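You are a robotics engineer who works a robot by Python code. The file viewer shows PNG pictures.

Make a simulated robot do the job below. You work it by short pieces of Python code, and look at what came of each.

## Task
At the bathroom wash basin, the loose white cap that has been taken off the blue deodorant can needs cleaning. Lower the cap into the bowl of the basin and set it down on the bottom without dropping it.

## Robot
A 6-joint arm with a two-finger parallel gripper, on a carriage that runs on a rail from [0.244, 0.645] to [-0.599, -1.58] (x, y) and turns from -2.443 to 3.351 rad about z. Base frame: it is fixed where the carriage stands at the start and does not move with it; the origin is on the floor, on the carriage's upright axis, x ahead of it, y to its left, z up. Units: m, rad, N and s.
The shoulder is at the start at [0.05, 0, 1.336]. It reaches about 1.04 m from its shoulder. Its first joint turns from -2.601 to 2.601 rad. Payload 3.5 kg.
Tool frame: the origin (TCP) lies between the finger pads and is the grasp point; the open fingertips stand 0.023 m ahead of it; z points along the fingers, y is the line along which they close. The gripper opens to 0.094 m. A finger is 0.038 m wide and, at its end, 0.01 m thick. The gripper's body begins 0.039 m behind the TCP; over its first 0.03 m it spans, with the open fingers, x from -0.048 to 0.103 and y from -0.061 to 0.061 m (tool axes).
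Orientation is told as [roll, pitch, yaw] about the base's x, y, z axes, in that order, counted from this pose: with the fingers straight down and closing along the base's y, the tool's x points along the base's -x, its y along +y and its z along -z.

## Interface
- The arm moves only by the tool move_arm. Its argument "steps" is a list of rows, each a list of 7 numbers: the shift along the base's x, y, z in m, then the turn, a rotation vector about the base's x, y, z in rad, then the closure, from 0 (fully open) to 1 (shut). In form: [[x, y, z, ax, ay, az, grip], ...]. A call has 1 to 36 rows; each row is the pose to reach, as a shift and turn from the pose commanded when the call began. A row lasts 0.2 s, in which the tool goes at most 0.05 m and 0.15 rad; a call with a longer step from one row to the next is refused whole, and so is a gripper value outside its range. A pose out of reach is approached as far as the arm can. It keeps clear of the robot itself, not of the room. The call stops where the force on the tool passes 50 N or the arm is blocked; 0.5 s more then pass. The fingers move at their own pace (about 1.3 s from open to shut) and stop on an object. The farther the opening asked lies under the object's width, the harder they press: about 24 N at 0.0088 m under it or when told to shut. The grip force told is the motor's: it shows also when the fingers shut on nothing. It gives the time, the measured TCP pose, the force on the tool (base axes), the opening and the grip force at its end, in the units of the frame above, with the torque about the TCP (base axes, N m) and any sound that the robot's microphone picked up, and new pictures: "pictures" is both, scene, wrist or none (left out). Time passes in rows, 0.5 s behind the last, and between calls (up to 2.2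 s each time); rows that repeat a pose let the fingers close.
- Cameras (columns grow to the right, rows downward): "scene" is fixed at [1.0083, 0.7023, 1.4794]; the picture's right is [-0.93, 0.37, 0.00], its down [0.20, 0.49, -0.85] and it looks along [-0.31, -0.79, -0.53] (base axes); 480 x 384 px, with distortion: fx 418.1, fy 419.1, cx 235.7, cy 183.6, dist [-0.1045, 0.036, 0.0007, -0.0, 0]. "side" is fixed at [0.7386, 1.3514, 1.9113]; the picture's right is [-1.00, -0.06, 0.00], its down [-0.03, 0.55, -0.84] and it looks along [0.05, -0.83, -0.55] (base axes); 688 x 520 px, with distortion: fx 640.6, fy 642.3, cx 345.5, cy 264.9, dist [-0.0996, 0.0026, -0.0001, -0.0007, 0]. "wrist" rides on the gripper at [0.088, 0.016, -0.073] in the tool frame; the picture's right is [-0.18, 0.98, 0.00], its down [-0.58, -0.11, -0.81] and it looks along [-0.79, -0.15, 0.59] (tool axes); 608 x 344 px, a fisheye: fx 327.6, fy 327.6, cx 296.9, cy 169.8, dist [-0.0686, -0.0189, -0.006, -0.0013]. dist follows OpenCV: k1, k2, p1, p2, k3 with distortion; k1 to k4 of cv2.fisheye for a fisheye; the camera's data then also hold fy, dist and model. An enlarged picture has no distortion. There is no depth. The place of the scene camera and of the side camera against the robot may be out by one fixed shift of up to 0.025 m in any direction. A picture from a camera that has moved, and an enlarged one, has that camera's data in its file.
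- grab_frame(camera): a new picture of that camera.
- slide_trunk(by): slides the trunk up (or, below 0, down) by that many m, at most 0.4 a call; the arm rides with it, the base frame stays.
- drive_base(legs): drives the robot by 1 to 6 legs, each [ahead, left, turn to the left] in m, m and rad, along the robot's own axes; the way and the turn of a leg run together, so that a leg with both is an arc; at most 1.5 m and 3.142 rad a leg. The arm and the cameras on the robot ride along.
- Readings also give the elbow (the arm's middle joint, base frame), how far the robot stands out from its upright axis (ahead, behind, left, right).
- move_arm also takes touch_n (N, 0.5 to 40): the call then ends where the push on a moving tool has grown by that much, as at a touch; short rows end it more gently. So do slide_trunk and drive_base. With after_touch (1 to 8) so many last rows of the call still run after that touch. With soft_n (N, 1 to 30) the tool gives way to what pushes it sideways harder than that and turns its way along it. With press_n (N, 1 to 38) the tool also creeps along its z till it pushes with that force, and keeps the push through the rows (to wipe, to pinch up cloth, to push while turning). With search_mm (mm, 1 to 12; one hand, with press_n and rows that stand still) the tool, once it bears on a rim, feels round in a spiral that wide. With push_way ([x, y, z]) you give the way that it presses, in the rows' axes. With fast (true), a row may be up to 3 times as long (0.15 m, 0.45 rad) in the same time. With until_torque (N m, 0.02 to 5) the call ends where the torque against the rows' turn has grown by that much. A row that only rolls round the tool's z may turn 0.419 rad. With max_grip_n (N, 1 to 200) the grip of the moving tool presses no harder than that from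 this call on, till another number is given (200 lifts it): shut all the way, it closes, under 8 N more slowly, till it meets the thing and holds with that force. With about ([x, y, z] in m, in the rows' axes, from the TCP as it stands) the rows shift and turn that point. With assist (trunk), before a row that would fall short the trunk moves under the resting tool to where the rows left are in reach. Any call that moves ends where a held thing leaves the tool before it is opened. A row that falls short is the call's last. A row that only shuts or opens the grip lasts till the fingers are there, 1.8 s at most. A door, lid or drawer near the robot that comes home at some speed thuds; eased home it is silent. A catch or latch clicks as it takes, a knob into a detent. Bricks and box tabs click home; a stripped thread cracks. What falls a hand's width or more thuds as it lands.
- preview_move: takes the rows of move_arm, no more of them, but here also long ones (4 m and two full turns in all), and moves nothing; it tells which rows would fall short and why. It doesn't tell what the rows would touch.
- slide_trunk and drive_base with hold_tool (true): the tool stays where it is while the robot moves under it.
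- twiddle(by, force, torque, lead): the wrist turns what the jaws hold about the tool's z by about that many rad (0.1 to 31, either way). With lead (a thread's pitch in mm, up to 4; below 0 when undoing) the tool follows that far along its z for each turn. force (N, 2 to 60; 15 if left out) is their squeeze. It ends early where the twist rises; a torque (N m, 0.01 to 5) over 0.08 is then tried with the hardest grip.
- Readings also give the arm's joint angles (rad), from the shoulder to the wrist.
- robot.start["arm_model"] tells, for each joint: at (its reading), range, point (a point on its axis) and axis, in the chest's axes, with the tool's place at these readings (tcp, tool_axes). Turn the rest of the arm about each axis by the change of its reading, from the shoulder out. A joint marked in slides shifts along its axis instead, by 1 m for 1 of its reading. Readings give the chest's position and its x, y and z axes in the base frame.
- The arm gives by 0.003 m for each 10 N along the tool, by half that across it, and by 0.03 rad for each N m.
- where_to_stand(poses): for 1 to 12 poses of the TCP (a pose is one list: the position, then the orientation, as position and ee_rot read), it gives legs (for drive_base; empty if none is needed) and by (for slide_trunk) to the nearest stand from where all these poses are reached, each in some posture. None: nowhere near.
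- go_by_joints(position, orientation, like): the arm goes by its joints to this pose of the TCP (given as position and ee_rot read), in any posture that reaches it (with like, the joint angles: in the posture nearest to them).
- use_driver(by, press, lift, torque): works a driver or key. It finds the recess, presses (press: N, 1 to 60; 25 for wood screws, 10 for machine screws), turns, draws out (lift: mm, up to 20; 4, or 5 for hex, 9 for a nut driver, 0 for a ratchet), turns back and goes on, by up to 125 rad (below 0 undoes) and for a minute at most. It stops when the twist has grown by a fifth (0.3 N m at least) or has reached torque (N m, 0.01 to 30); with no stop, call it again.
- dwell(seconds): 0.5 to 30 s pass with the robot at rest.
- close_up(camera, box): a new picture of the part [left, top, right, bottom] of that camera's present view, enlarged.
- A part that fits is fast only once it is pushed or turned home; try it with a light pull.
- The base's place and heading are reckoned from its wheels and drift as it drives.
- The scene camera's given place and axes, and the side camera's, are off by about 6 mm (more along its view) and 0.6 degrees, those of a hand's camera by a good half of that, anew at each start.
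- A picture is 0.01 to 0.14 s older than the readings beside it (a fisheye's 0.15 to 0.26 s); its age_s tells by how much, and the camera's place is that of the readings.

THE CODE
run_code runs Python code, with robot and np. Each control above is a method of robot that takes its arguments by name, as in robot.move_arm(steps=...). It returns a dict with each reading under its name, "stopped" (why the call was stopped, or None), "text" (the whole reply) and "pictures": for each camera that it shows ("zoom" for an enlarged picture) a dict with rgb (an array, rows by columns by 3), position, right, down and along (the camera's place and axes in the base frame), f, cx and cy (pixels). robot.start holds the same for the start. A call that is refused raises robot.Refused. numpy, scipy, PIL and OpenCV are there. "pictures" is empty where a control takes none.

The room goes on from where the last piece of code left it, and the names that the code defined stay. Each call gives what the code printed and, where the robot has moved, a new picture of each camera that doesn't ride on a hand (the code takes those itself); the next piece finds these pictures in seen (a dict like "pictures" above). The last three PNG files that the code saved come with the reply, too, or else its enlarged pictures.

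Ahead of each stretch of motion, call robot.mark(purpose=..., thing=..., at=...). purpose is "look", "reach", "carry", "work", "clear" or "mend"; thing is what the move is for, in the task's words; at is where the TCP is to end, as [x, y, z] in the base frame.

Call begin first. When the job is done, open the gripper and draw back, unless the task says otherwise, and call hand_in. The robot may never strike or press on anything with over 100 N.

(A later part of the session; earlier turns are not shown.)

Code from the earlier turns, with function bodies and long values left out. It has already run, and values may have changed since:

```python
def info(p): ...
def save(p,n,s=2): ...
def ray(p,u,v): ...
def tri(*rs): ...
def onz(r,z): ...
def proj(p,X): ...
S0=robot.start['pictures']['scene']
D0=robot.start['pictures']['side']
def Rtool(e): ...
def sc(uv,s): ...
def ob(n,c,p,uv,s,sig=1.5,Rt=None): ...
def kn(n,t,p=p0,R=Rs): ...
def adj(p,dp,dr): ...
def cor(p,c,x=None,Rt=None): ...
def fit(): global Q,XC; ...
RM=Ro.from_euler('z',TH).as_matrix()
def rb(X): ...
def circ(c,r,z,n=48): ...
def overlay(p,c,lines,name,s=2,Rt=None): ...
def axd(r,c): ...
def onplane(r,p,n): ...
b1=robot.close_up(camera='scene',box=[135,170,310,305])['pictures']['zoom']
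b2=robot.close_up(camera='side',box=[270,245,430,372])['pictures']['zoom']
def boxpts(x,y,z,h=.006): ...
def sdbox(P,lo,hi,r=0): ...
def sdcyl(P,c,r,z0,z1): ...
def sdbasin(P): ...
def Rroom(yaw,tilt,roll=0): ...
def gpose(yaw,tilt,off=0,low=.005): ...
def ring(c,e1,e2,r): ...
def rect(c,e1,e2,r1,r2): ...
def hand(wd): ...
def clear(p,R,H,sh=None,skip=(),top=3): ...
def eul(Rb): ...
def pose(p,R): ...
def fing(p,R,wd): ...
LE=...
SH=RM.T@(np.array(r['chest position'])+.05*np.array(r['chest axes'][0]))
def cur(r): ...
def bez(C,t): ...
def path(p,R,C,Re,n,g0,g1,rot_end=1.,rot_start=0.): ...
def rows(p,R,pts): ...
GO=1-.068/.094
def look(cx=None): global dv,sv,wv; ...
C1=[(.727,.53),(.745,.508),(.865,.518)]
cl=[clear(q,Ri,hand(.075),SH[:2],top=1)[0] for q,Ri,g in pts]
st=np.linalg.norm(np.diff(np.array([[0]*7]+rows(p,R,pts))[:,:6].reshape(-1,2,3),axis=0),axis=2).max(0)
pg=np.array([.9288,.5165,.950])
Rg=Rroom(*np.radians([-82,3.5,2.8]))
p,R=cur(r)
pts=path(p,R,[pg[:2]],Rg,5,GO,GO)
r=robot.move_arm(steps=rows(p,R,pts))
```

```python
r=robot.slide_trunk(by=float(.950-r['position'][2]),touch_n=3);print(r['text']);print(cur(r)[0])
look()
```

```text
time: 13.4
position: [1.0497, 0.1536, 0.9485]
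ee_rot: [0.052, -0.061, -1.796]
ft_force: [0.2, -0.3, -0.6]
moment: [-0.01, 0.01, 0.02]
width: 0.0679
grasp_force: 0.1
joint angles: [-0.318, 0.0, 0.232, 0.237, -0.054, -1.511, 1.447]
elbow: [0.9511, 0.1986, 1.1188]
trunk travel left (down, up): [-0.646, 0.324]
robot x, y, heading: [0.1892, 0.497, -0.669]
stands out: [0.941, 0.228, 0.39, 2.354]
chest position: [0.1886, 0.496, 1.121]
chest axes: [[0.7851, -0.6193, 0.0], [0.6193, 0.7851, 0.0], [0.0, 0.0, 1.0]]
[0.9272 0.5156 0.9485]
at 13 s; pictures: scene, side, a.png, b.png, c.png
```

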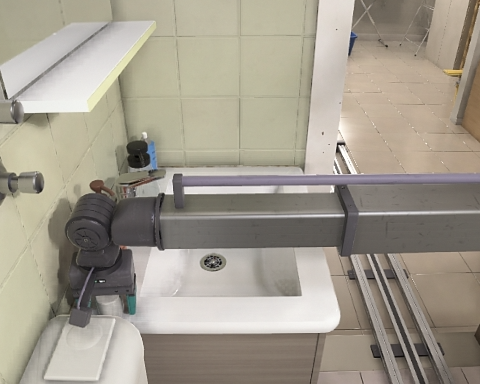

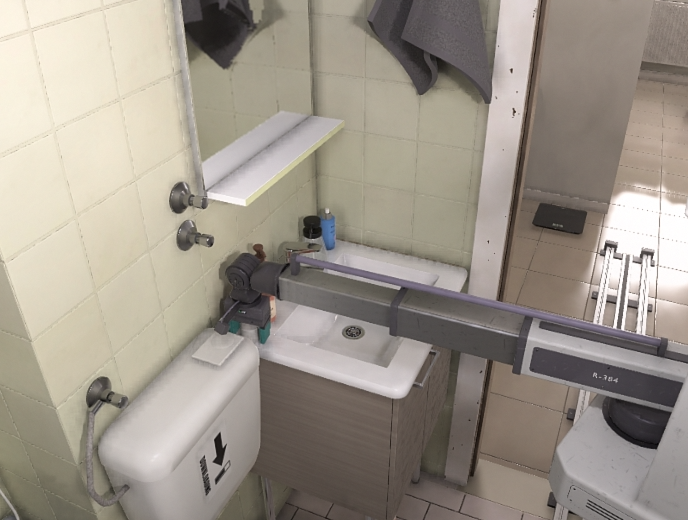

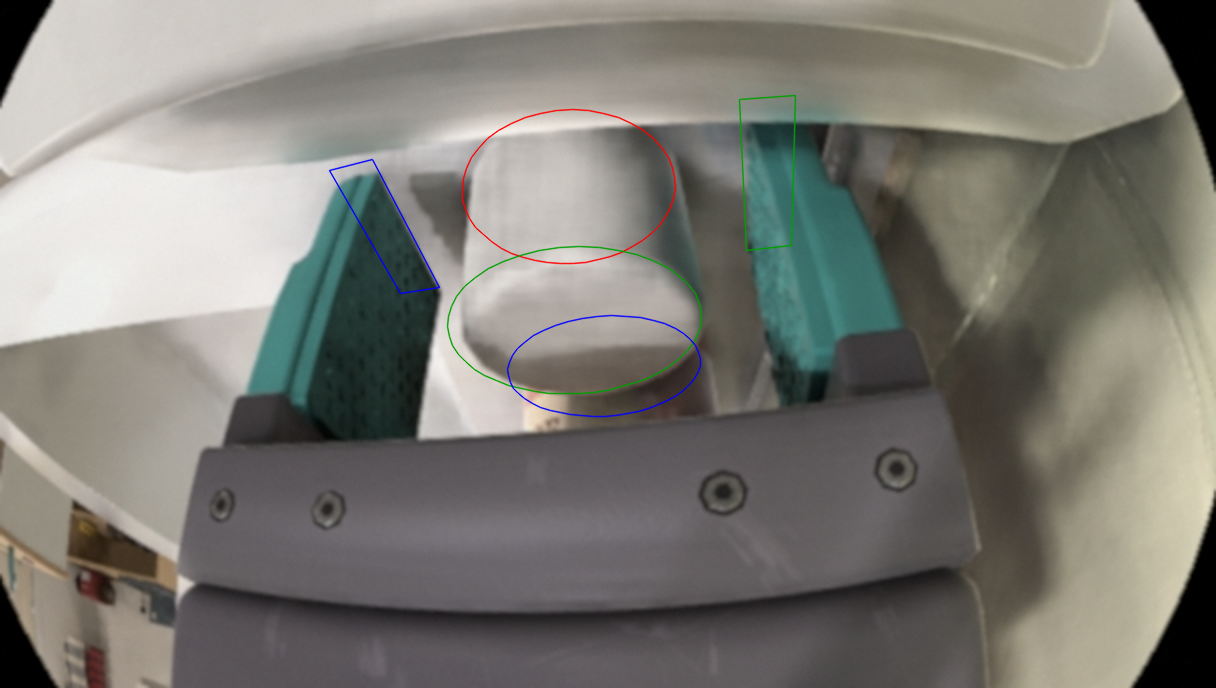

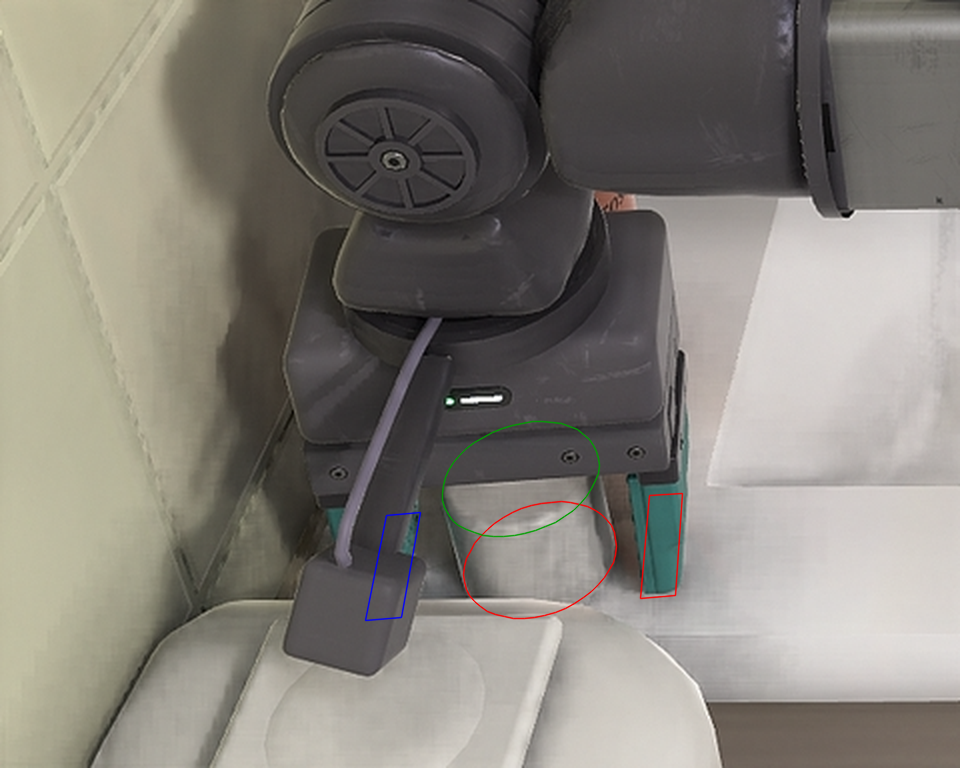

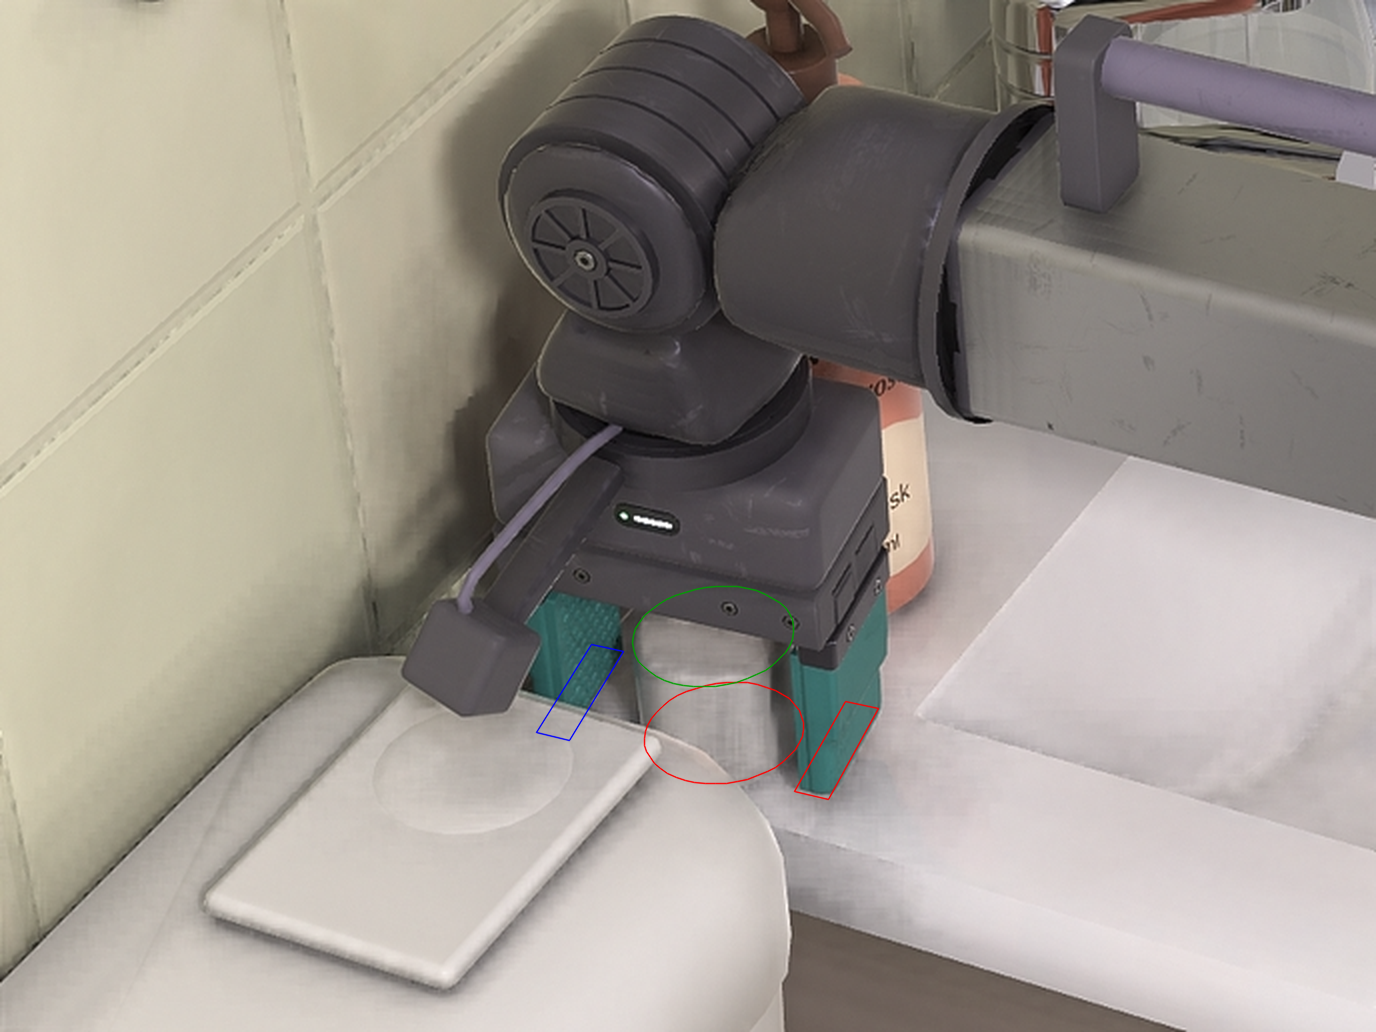

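```python
r=robot.move_arm(steps=[[0,0,0,0,0,0,1]],max_grip_n=10);print(r['text'])
pgr,Rgr=cur(r)
if .038<r['width']<.048 and r['stopped'] is None:
    pp=np.array([.70,.281,.838])
    robot.mark(purpose='carry',thing='loose white cap',at=[float(x) for x in RM@pp])
    r=robot.slide_trunk(by=.025);print(r['text']);print(cur(r)[0])
look()
```

```text
time: 15.2
position: [1.0496, 0.1536, 0.9486]
ee_rot: [0.052, -0.061, -1.796]
ft_force: [1.0, 0.1, 1.5]
mean force: [0.04, 0.1, 0.08]
moment: [0.01, 0.01, 0.0]
width: 0.0438
grasp_force: 8.9
joint angles: [-0.318, 0.0, 0.232, 0.237, -0.054, -1.511, 1.447]
elbow: [0.9511, 0.1986, 1.1188]
joints allow a turn about the tool's z of: [1.571, -4.363]
trunk travel left (down, up): [-0.646, 0.324]
robot x, y, heading: [0.1892, 0.497, -0.669]
stands out: [0.941, 0.228, 0.39, 2.354]
chest position: [0.1885, 0.496, 1.121]
chest axes: [[0.7851, -0.6193, 0.0], [0.6193, 0.7851, 0.0], [0.0, 0.0, 1.0]]
time: 16.2
position: [1.0511, 0.1542, 0.9747]
ee_rot: [0.052, -0.061, -1.796]
ft_force: [0.7, 0.0, 0.4]
moment: [-0.02, 0.02, -0.03]
width: 0.0437
grasp_force: 8.3
joint angles: [-0.318, 0.0, 0.232, 0.237, -0.054, -1.511, 1.447]
elbow: [0.9475, 0.1981, 1.1466]
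trunk travel left (down, up): [-0.671, 0.299]
robot x, y, heading: [0.1892, 0.497, -0.669]
stands out: [0.941, 0.228, 0.39, 2.354]
chest position: [0.1872, 0.4956, 1.1447]
chest axes: [[0.7851, -0.6193, -0.0001], [0.6193, 0.7851, 0.0], [0.0001, 0.0, 1.0]]
[0.9283 0.5166 0.9747]
at 16 s; pictures: scene, side, a.png, b.png, c.png
```

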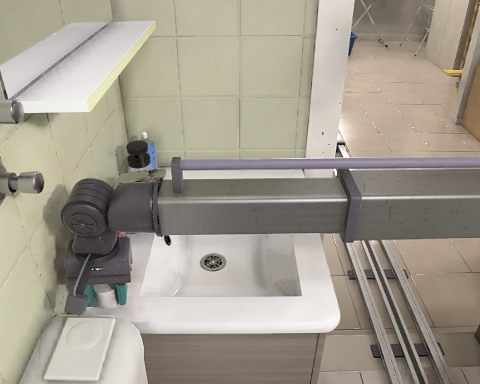

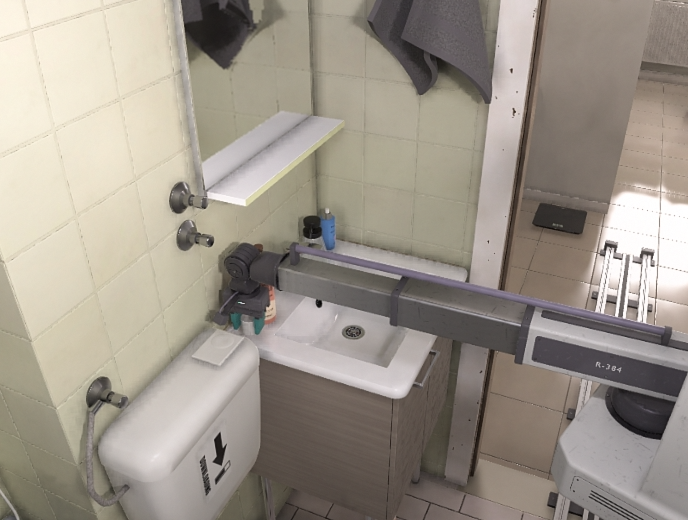

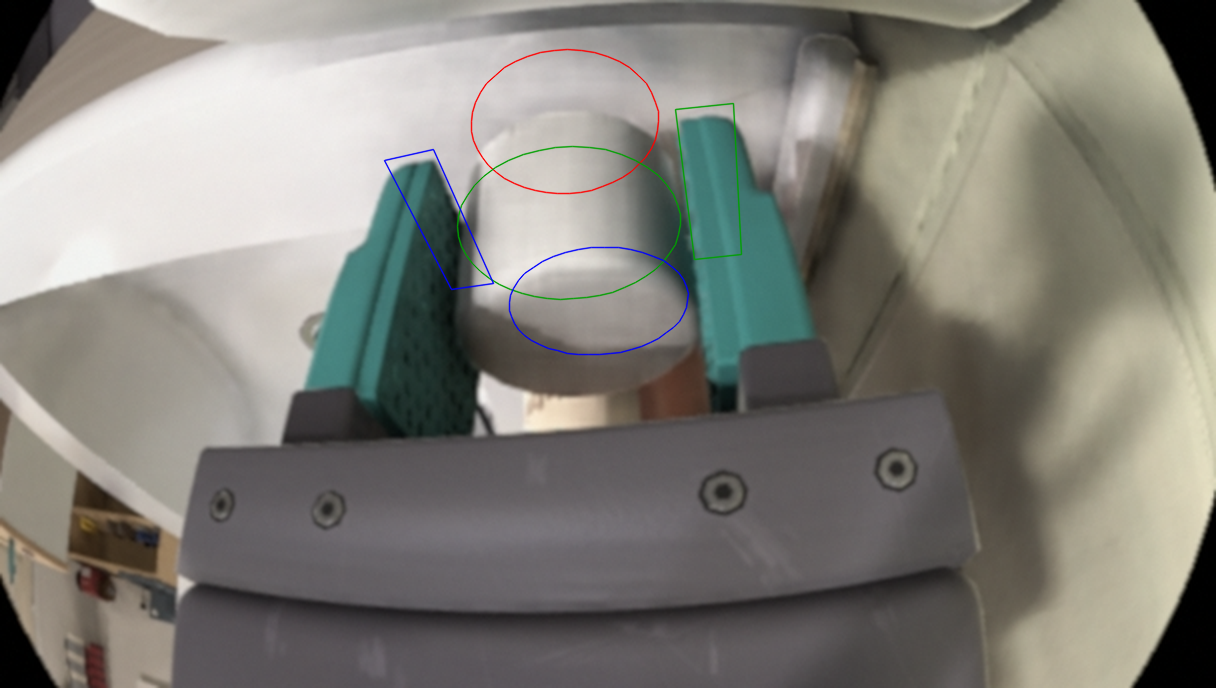

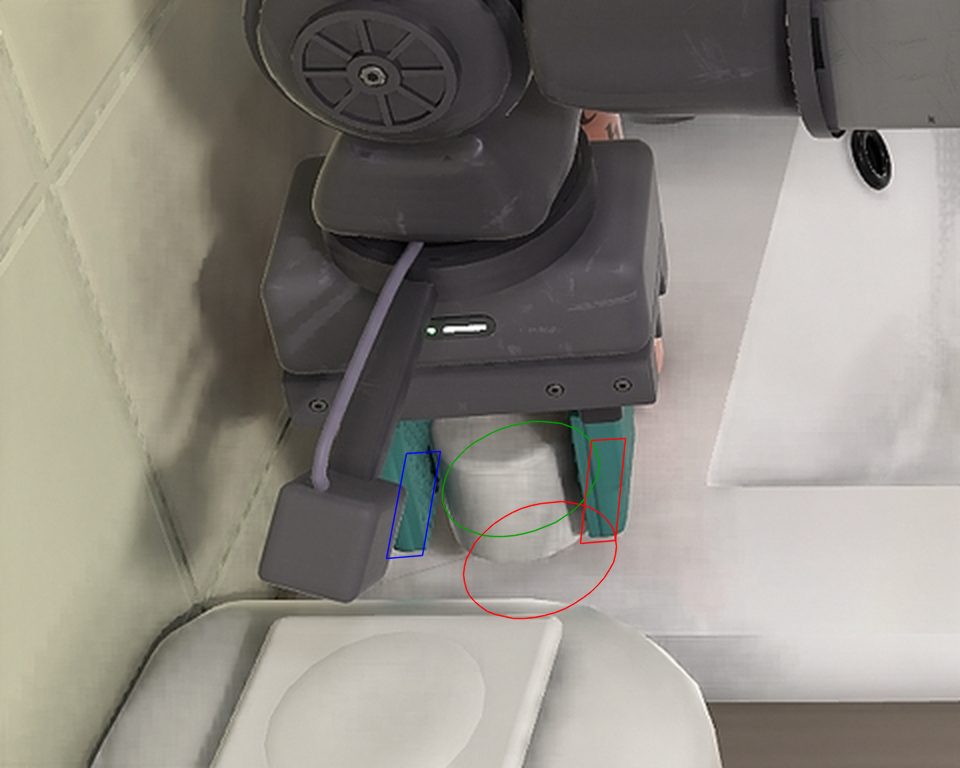

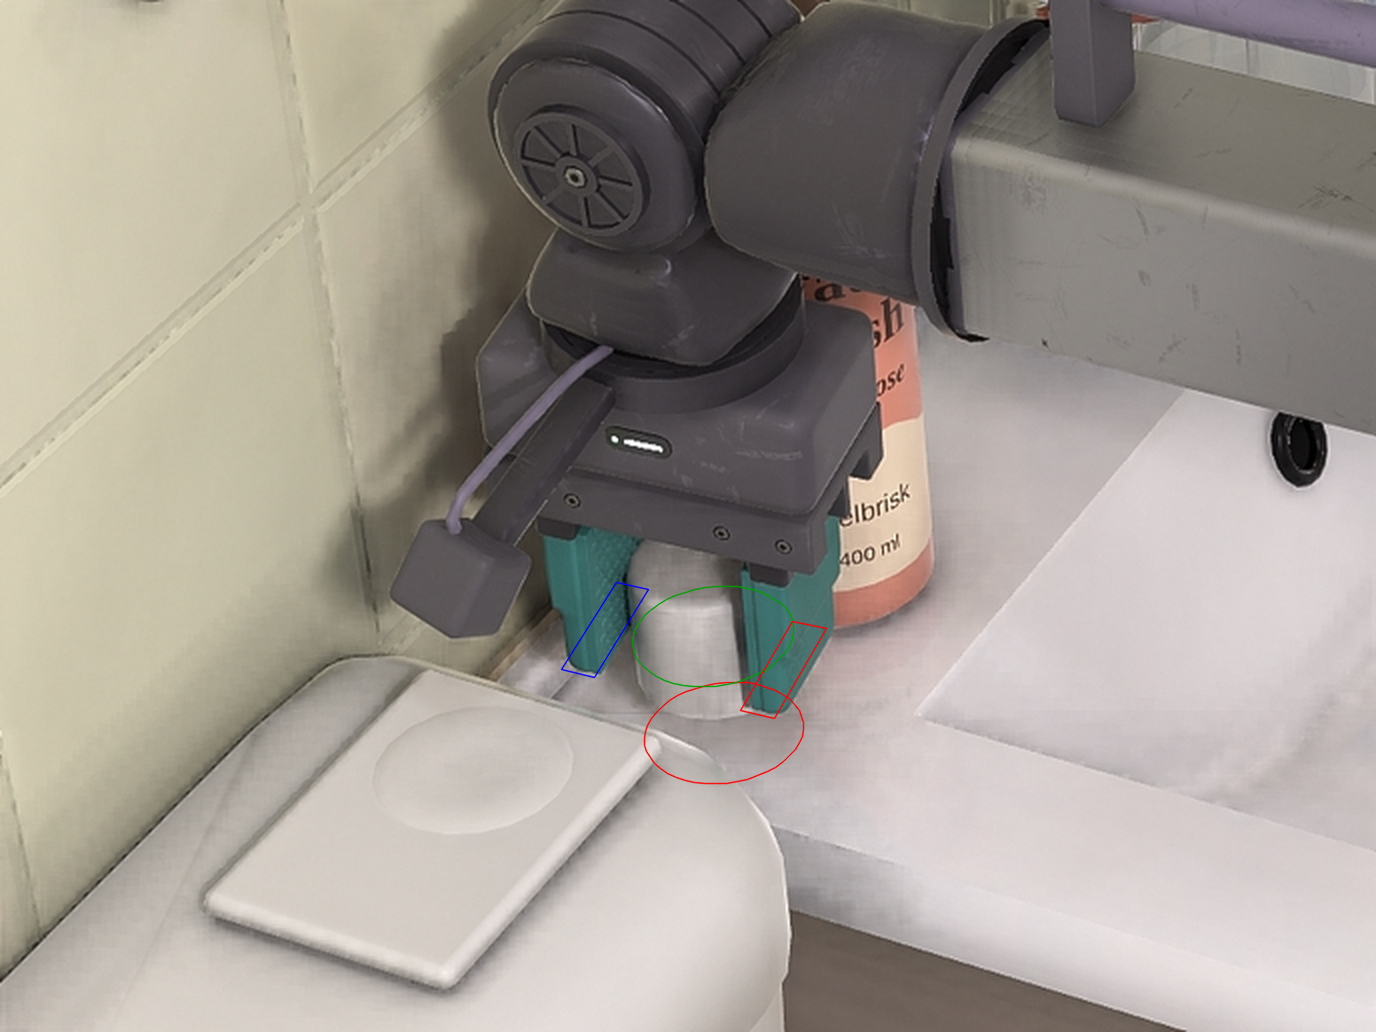

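```python
print('fillet',RM.T@onz(ray(cor(b1,'S'),312,255),.806),RM.T@onz(ray(cor(b2,'D'),465,385),.806))
pp=np.array([.701,.282,.838]);Rp=Rroom(*np.radians([-82,3.5,0]))
p,R=cur(r);pts=path(p,R,[(.80,.52),(.735,.45),pp[:2]],Rp,15,1,1,1.,.15)
cl=[clear(q,Ri,hand(.044),SH[:2],top=1)[0] for q,Ri,g in pts];print(cl)
pv=robot.preview_move(steps=rows(p,R,pts))['text'];print(pv)
assert min(cl)[0]>.007 and 'every row' in pv
robot.mark(purpose='carry',thing='loose white cap',at=[float(x) for x in RM@pp])
r=robot.move_arm(steps=rows(p,R,pts));print(r['text']);print(cur(r)[0])
ct=Rgr.T@(np.array([.9285,.508,.916])-pgr);print(ct)
p,R=cur(r);cb=p+R@ct;print(cb)
LE=[rb(circ(cb,.0225,.805)),rb(circ(cb,.0225,cb[2])),rb(circ((.762,.268),.032,.805)),rb(circ(cb,.0225,cb[2]+.036))]
look(RM@np.array([.71,.275,.84]))
```

```text
fillet [0.6776 0.2668 0.806 ] [0.684  0.2712 0.806 ]
[(0.0108, 'box', 'bottle'), (0.0129, 'box', 'bottle'), (0.0207, 'box', 'bottle'), (0.0318, 'finger+1', 'cistern'), (0.0331, 'finger-1', 'basin'), (0.0333, 'finger-1', 'basin'), (0.0334, 'finger-1', 'basin'), (0.0335, 'finger-1', 'basin'), (0.045, 'finger+1', 'basin'), (0.0758, 'finger+1', 'basin'), (0.0798, 'body', 'tap'), (0.0713, 'body', 'tap'), (0.0722, 'body', 'tap'), (0.0769, 'body', 'tap'), (0.08, 'body', 'tap')]
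every row is in reach
time: 19.7
position: [0.7562, 0.0151, 0.9744]
ee_rot: [0.004, -0.062, -1.789]
ft_force: [-1.1, -0.6, 0.0]
moment: [-0.05, 0.03, 0.0]
width: 0.0437
grasp_force: 8.5
joint angles: [0.023, 0.0, 0.141, 0.147, -0.056, -1.539, 1.1]
elbow: [0.6815, 0.0886, 1.1461]
joints allow a turn about the tool's z of: [1.745, -4.014]
trunk travel left (down, up): [-0.671, 0.299]
robot x, y, heading: [0.1892, 0.497, -0.669]
stands out: [0.848, 0.228, 0.39, 2.354]
chest position: [0.1871, 0.4957, 1.1446]
chest axes: [[0.7851, -0.6193, 0.0], [0.6193, 0.7851, 0.0], [0.0, 0.0, 1.0]]
[0.7018 0.2821 0.9744]
[-0.0057 -0.0013  0.033 ]
[0.7017 0.2743 0.9418]
at 20 s; pictures: scene, side, a.png, b.png, c.png
```

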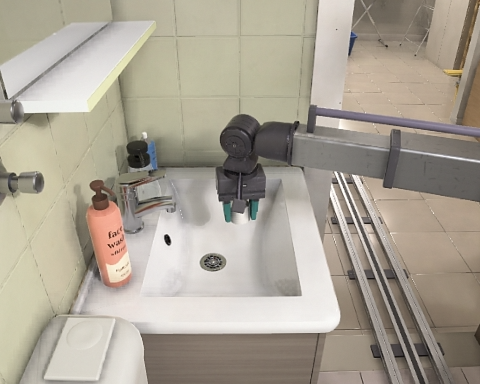

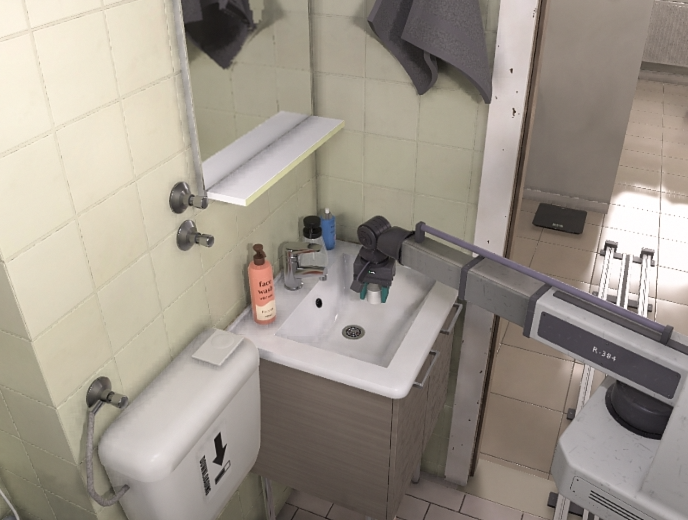

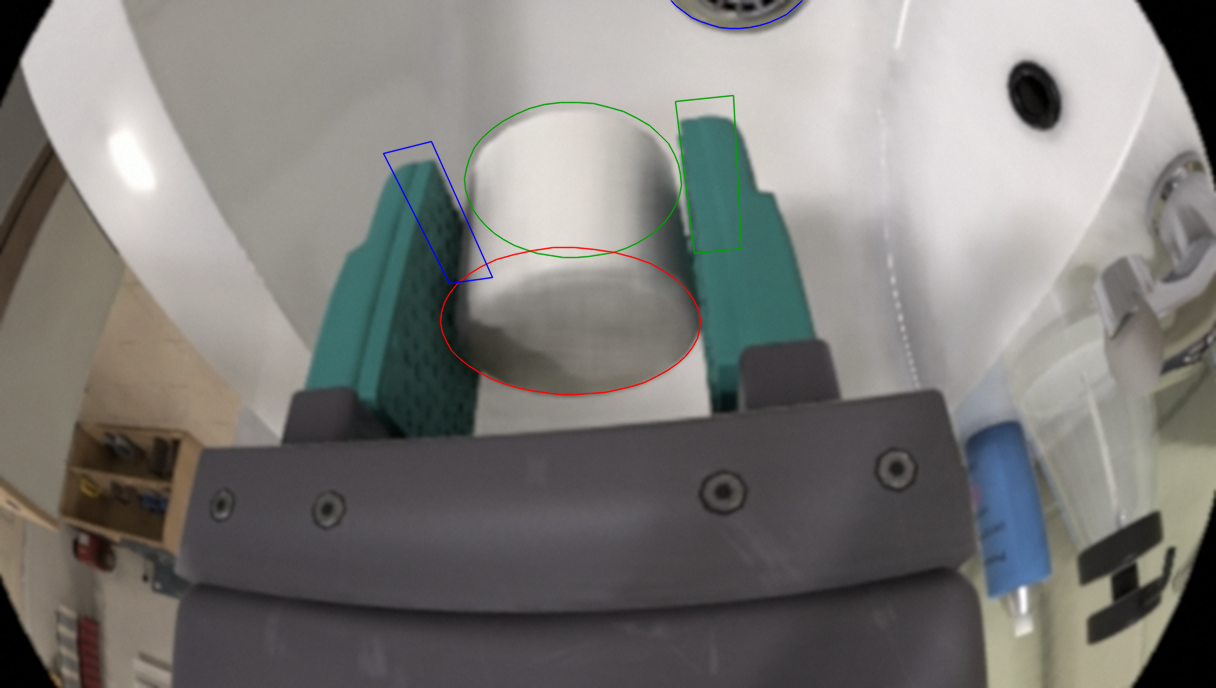

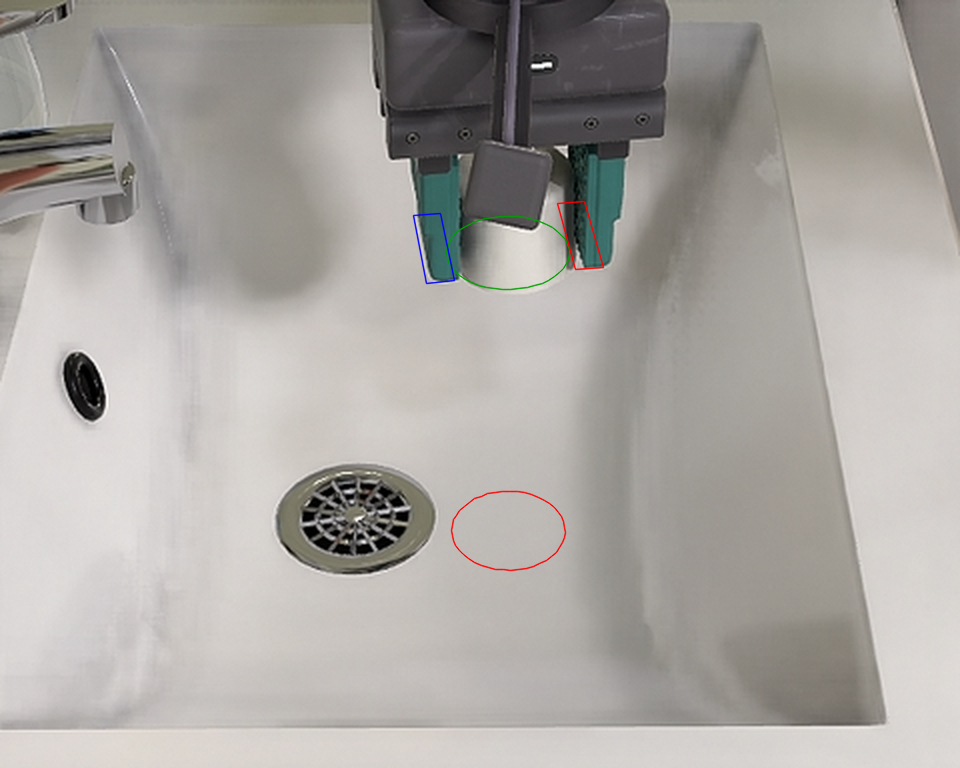

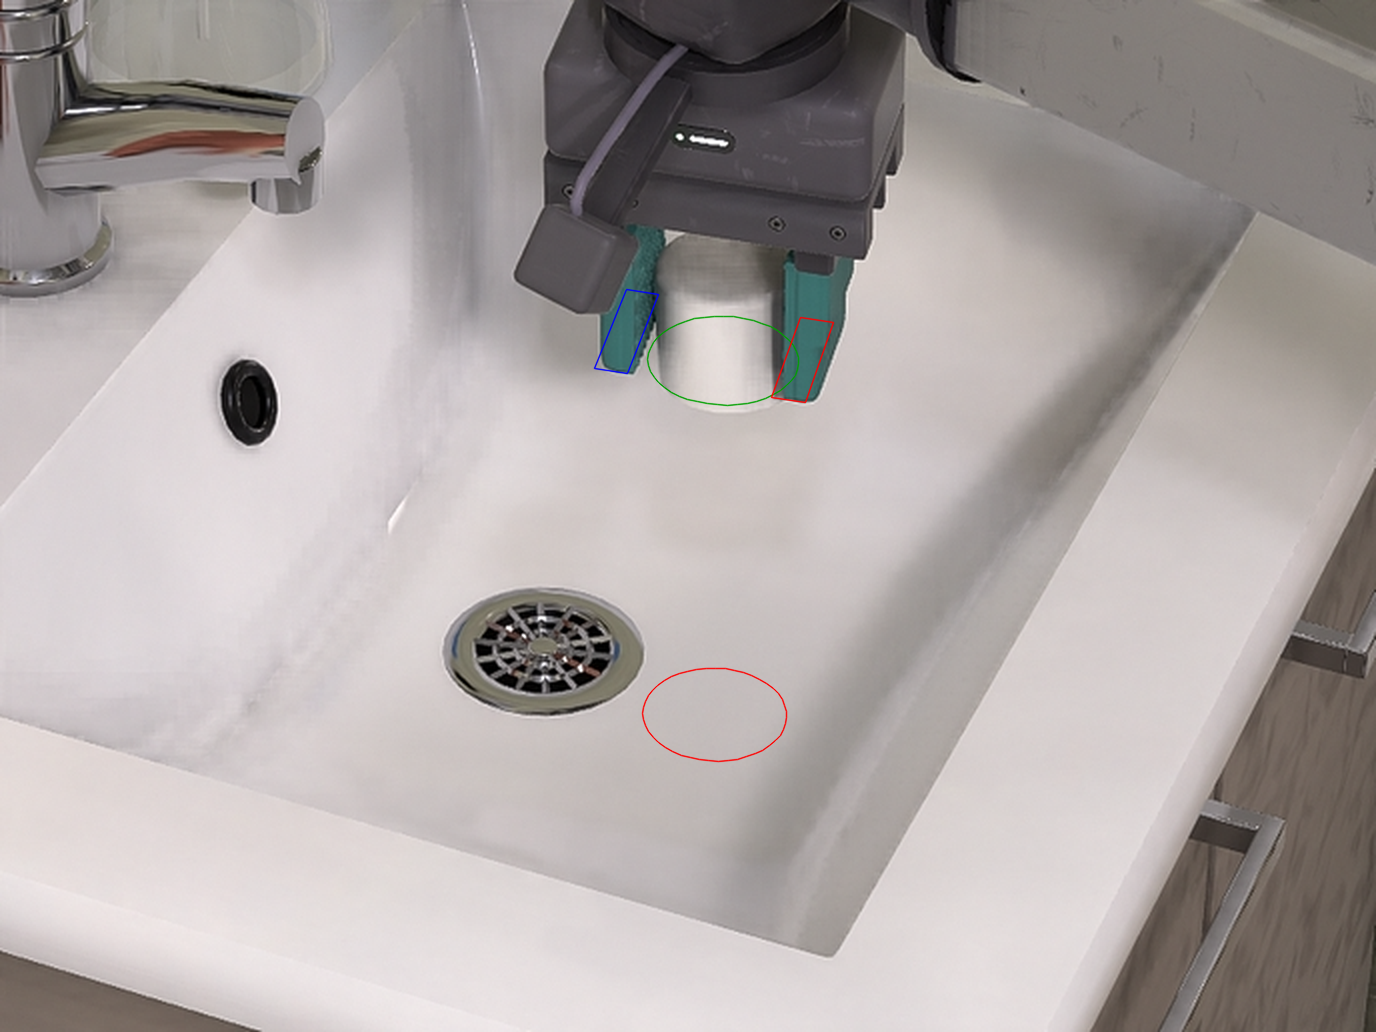

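```python
r=robot.slide_trunk(by=-.113);print(r['stopped'],r['ft_force'],cur(r)[0])
if r['stopped'] is None and abs(r['ft_force'][2])<2.5:
    r=robot.slide_trunk(by=-.033,touch_n=2.5);print(r['text']);print(cur(r)[0])
look(RM@np.array([.71,.275,.81]))
```

```text
None [0.3, 0.1, -0.5] [0.7012 0.2814 0.8609]
time: 23.3
position: [0.755, 0.0165, 0.846]
ee_rot: [0.004, -0.062, -1.789]
ft_force: [0.3, 0.7, -0.5]
moment: [-0.03, -0.05, 0.01]
width: 0.0437
grasp_force: 9.1
joint angles: [0.023, 0.0, 0.141, 0.147, -0.054, -1.539, 1.1]
elbow: [0.679, 0.0939, 1.0185]
trunk travel left (down, up): [-0.542, 0.428]
robot x, y, heading: [0.1892, 0.497, -0.669]
stands out: [0.848, 0.228, 0.39, 2.353]
chest position: [0.1875, 0.4967, 1.0158]
chest axes: [[0.7851, -0.6193, 0.0005], [0.6193, 0.7851, 0.0001], [-0.0004, 0.0003, 1.0]]
stopped: the force on the tool changed by as much as was asked; the commanded pose is now the measured one
[0.7002 0.283  0.846 ]
at 23 s; pictures: scene, side, a.png, b.png, c.png
```

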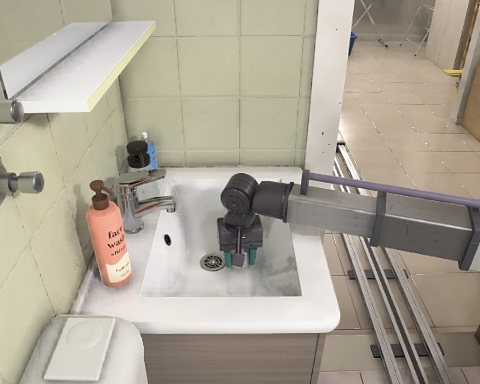

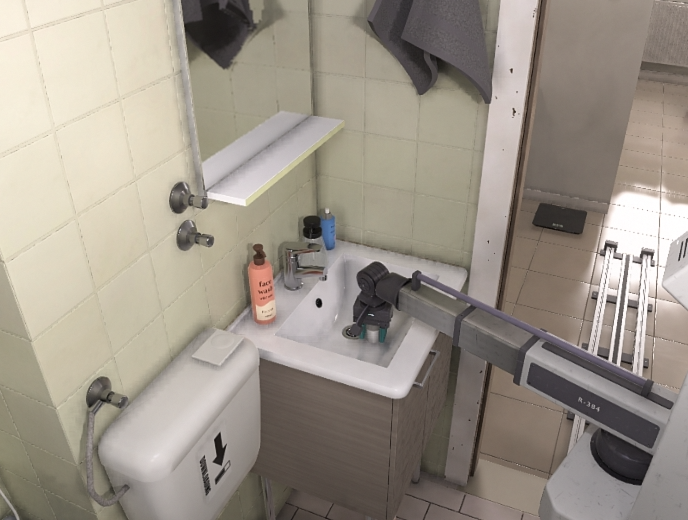

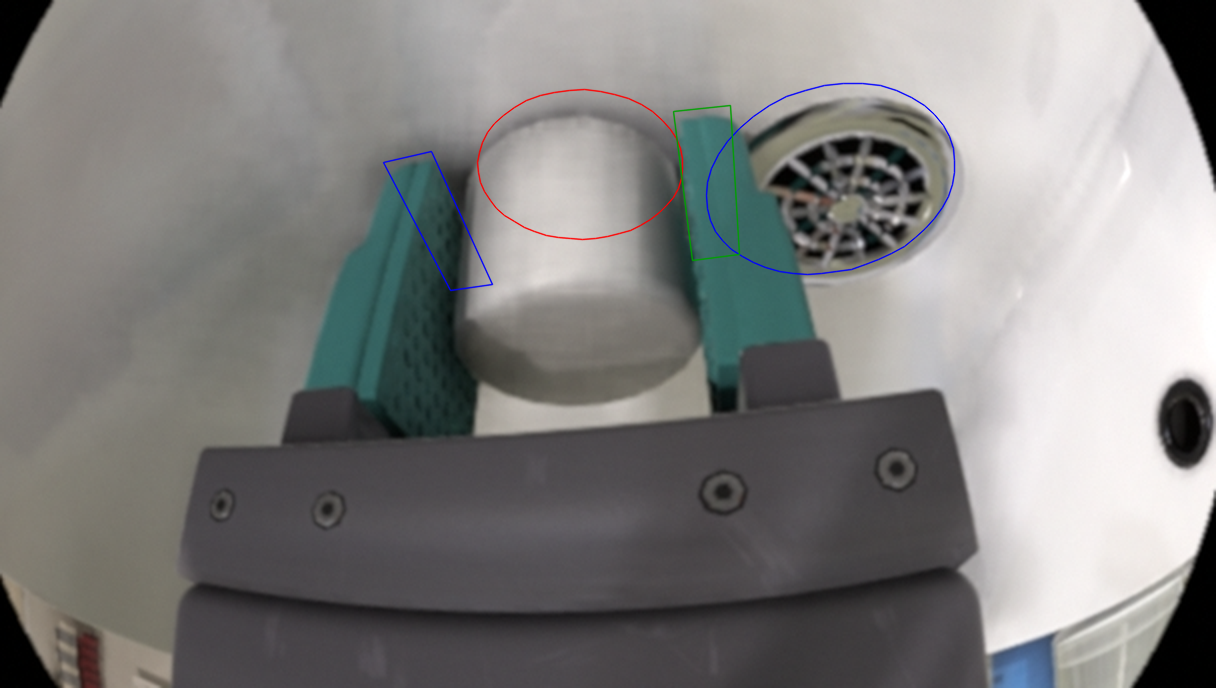

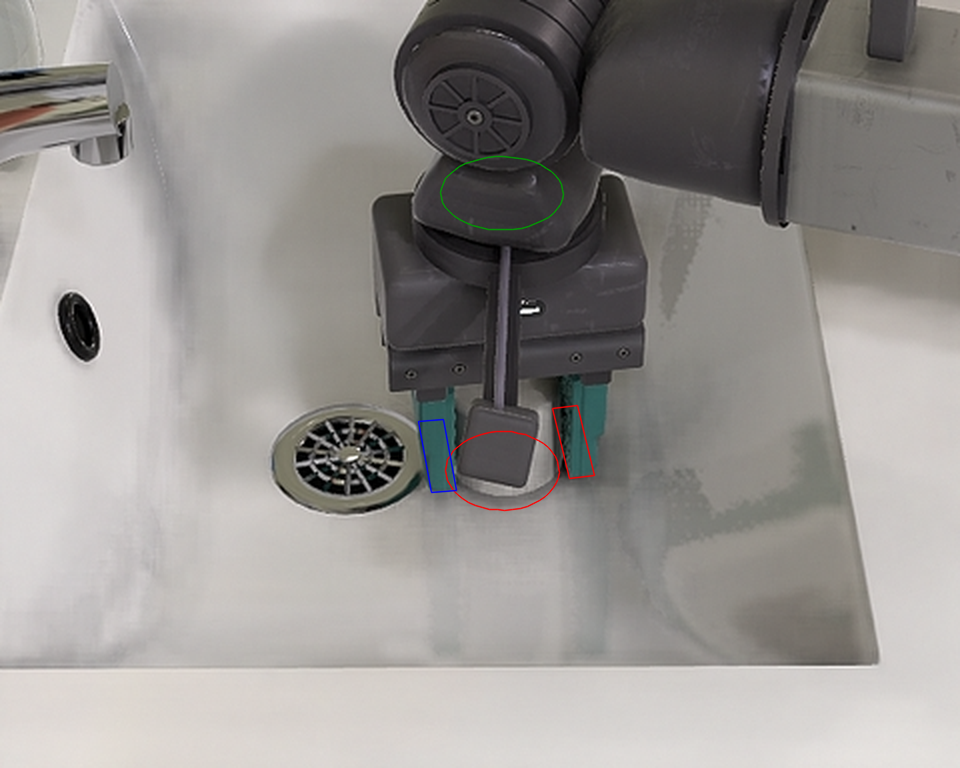

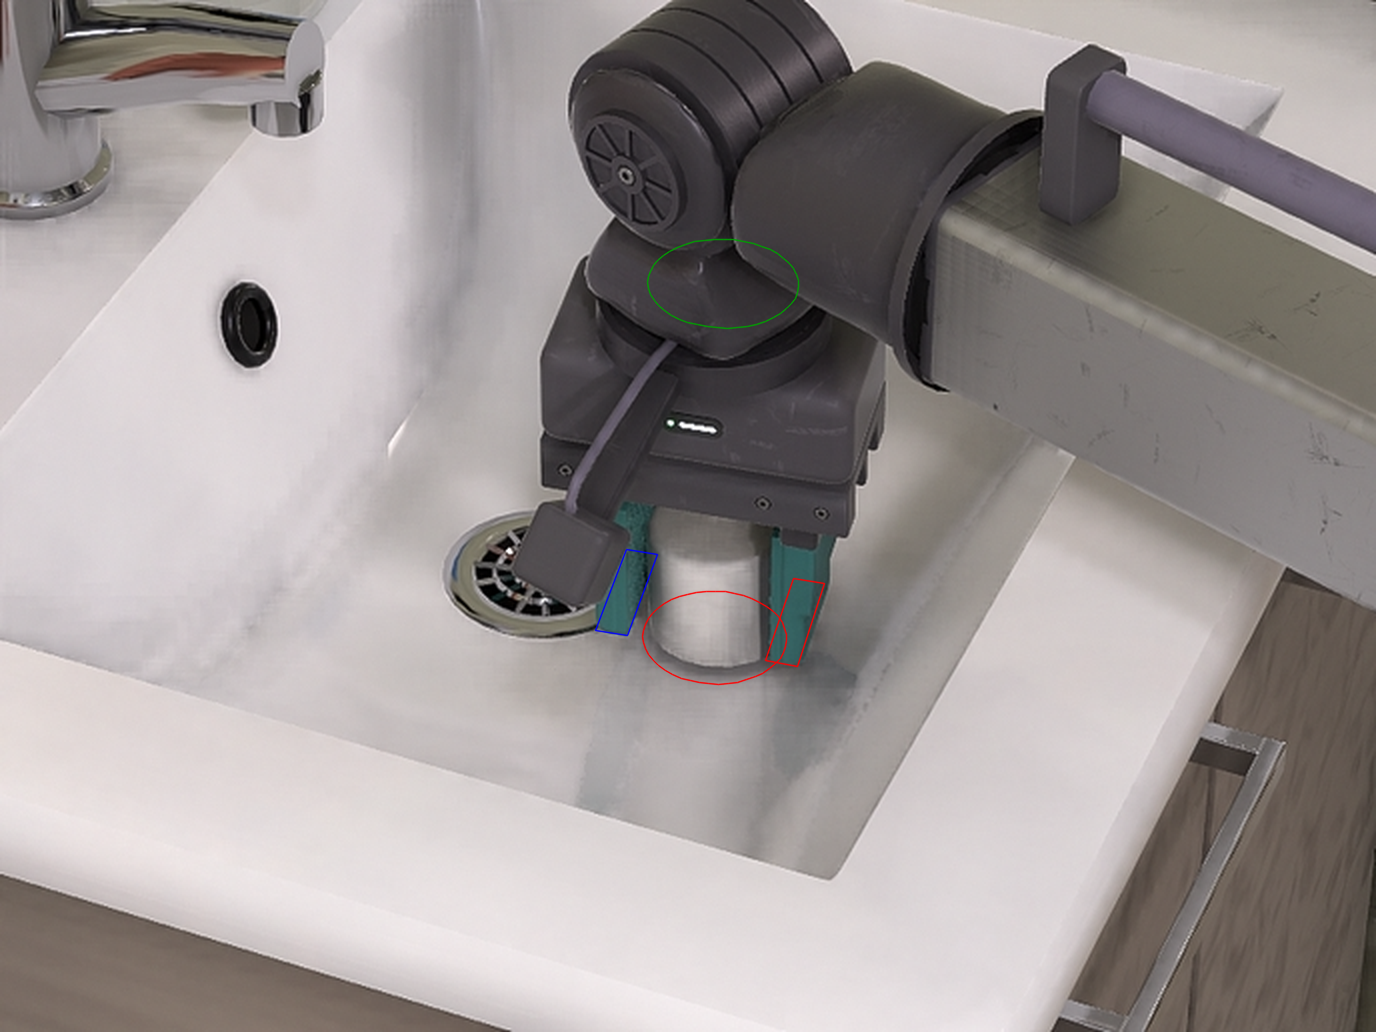

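```python
c1=robot.close_up(camera='side',box=[345,315,401,357])['pictures']['zoom'];save(c1,'a',2)
c2=robot.close_up(camera='wrist',box=[190,20,400,140])['pictures']['zoom'];save(c2,'b',2)
c3=robot.close_up(camera='scene',box=[210,245,270,293])['pictures']['zoom'];save(c3,'c',2)
print(c1['f'],c2['f'],c3['f'])
```

```text
7839.8 821.8 3303.9
at 23 s; pictures: a.png, b.png, c.png
```

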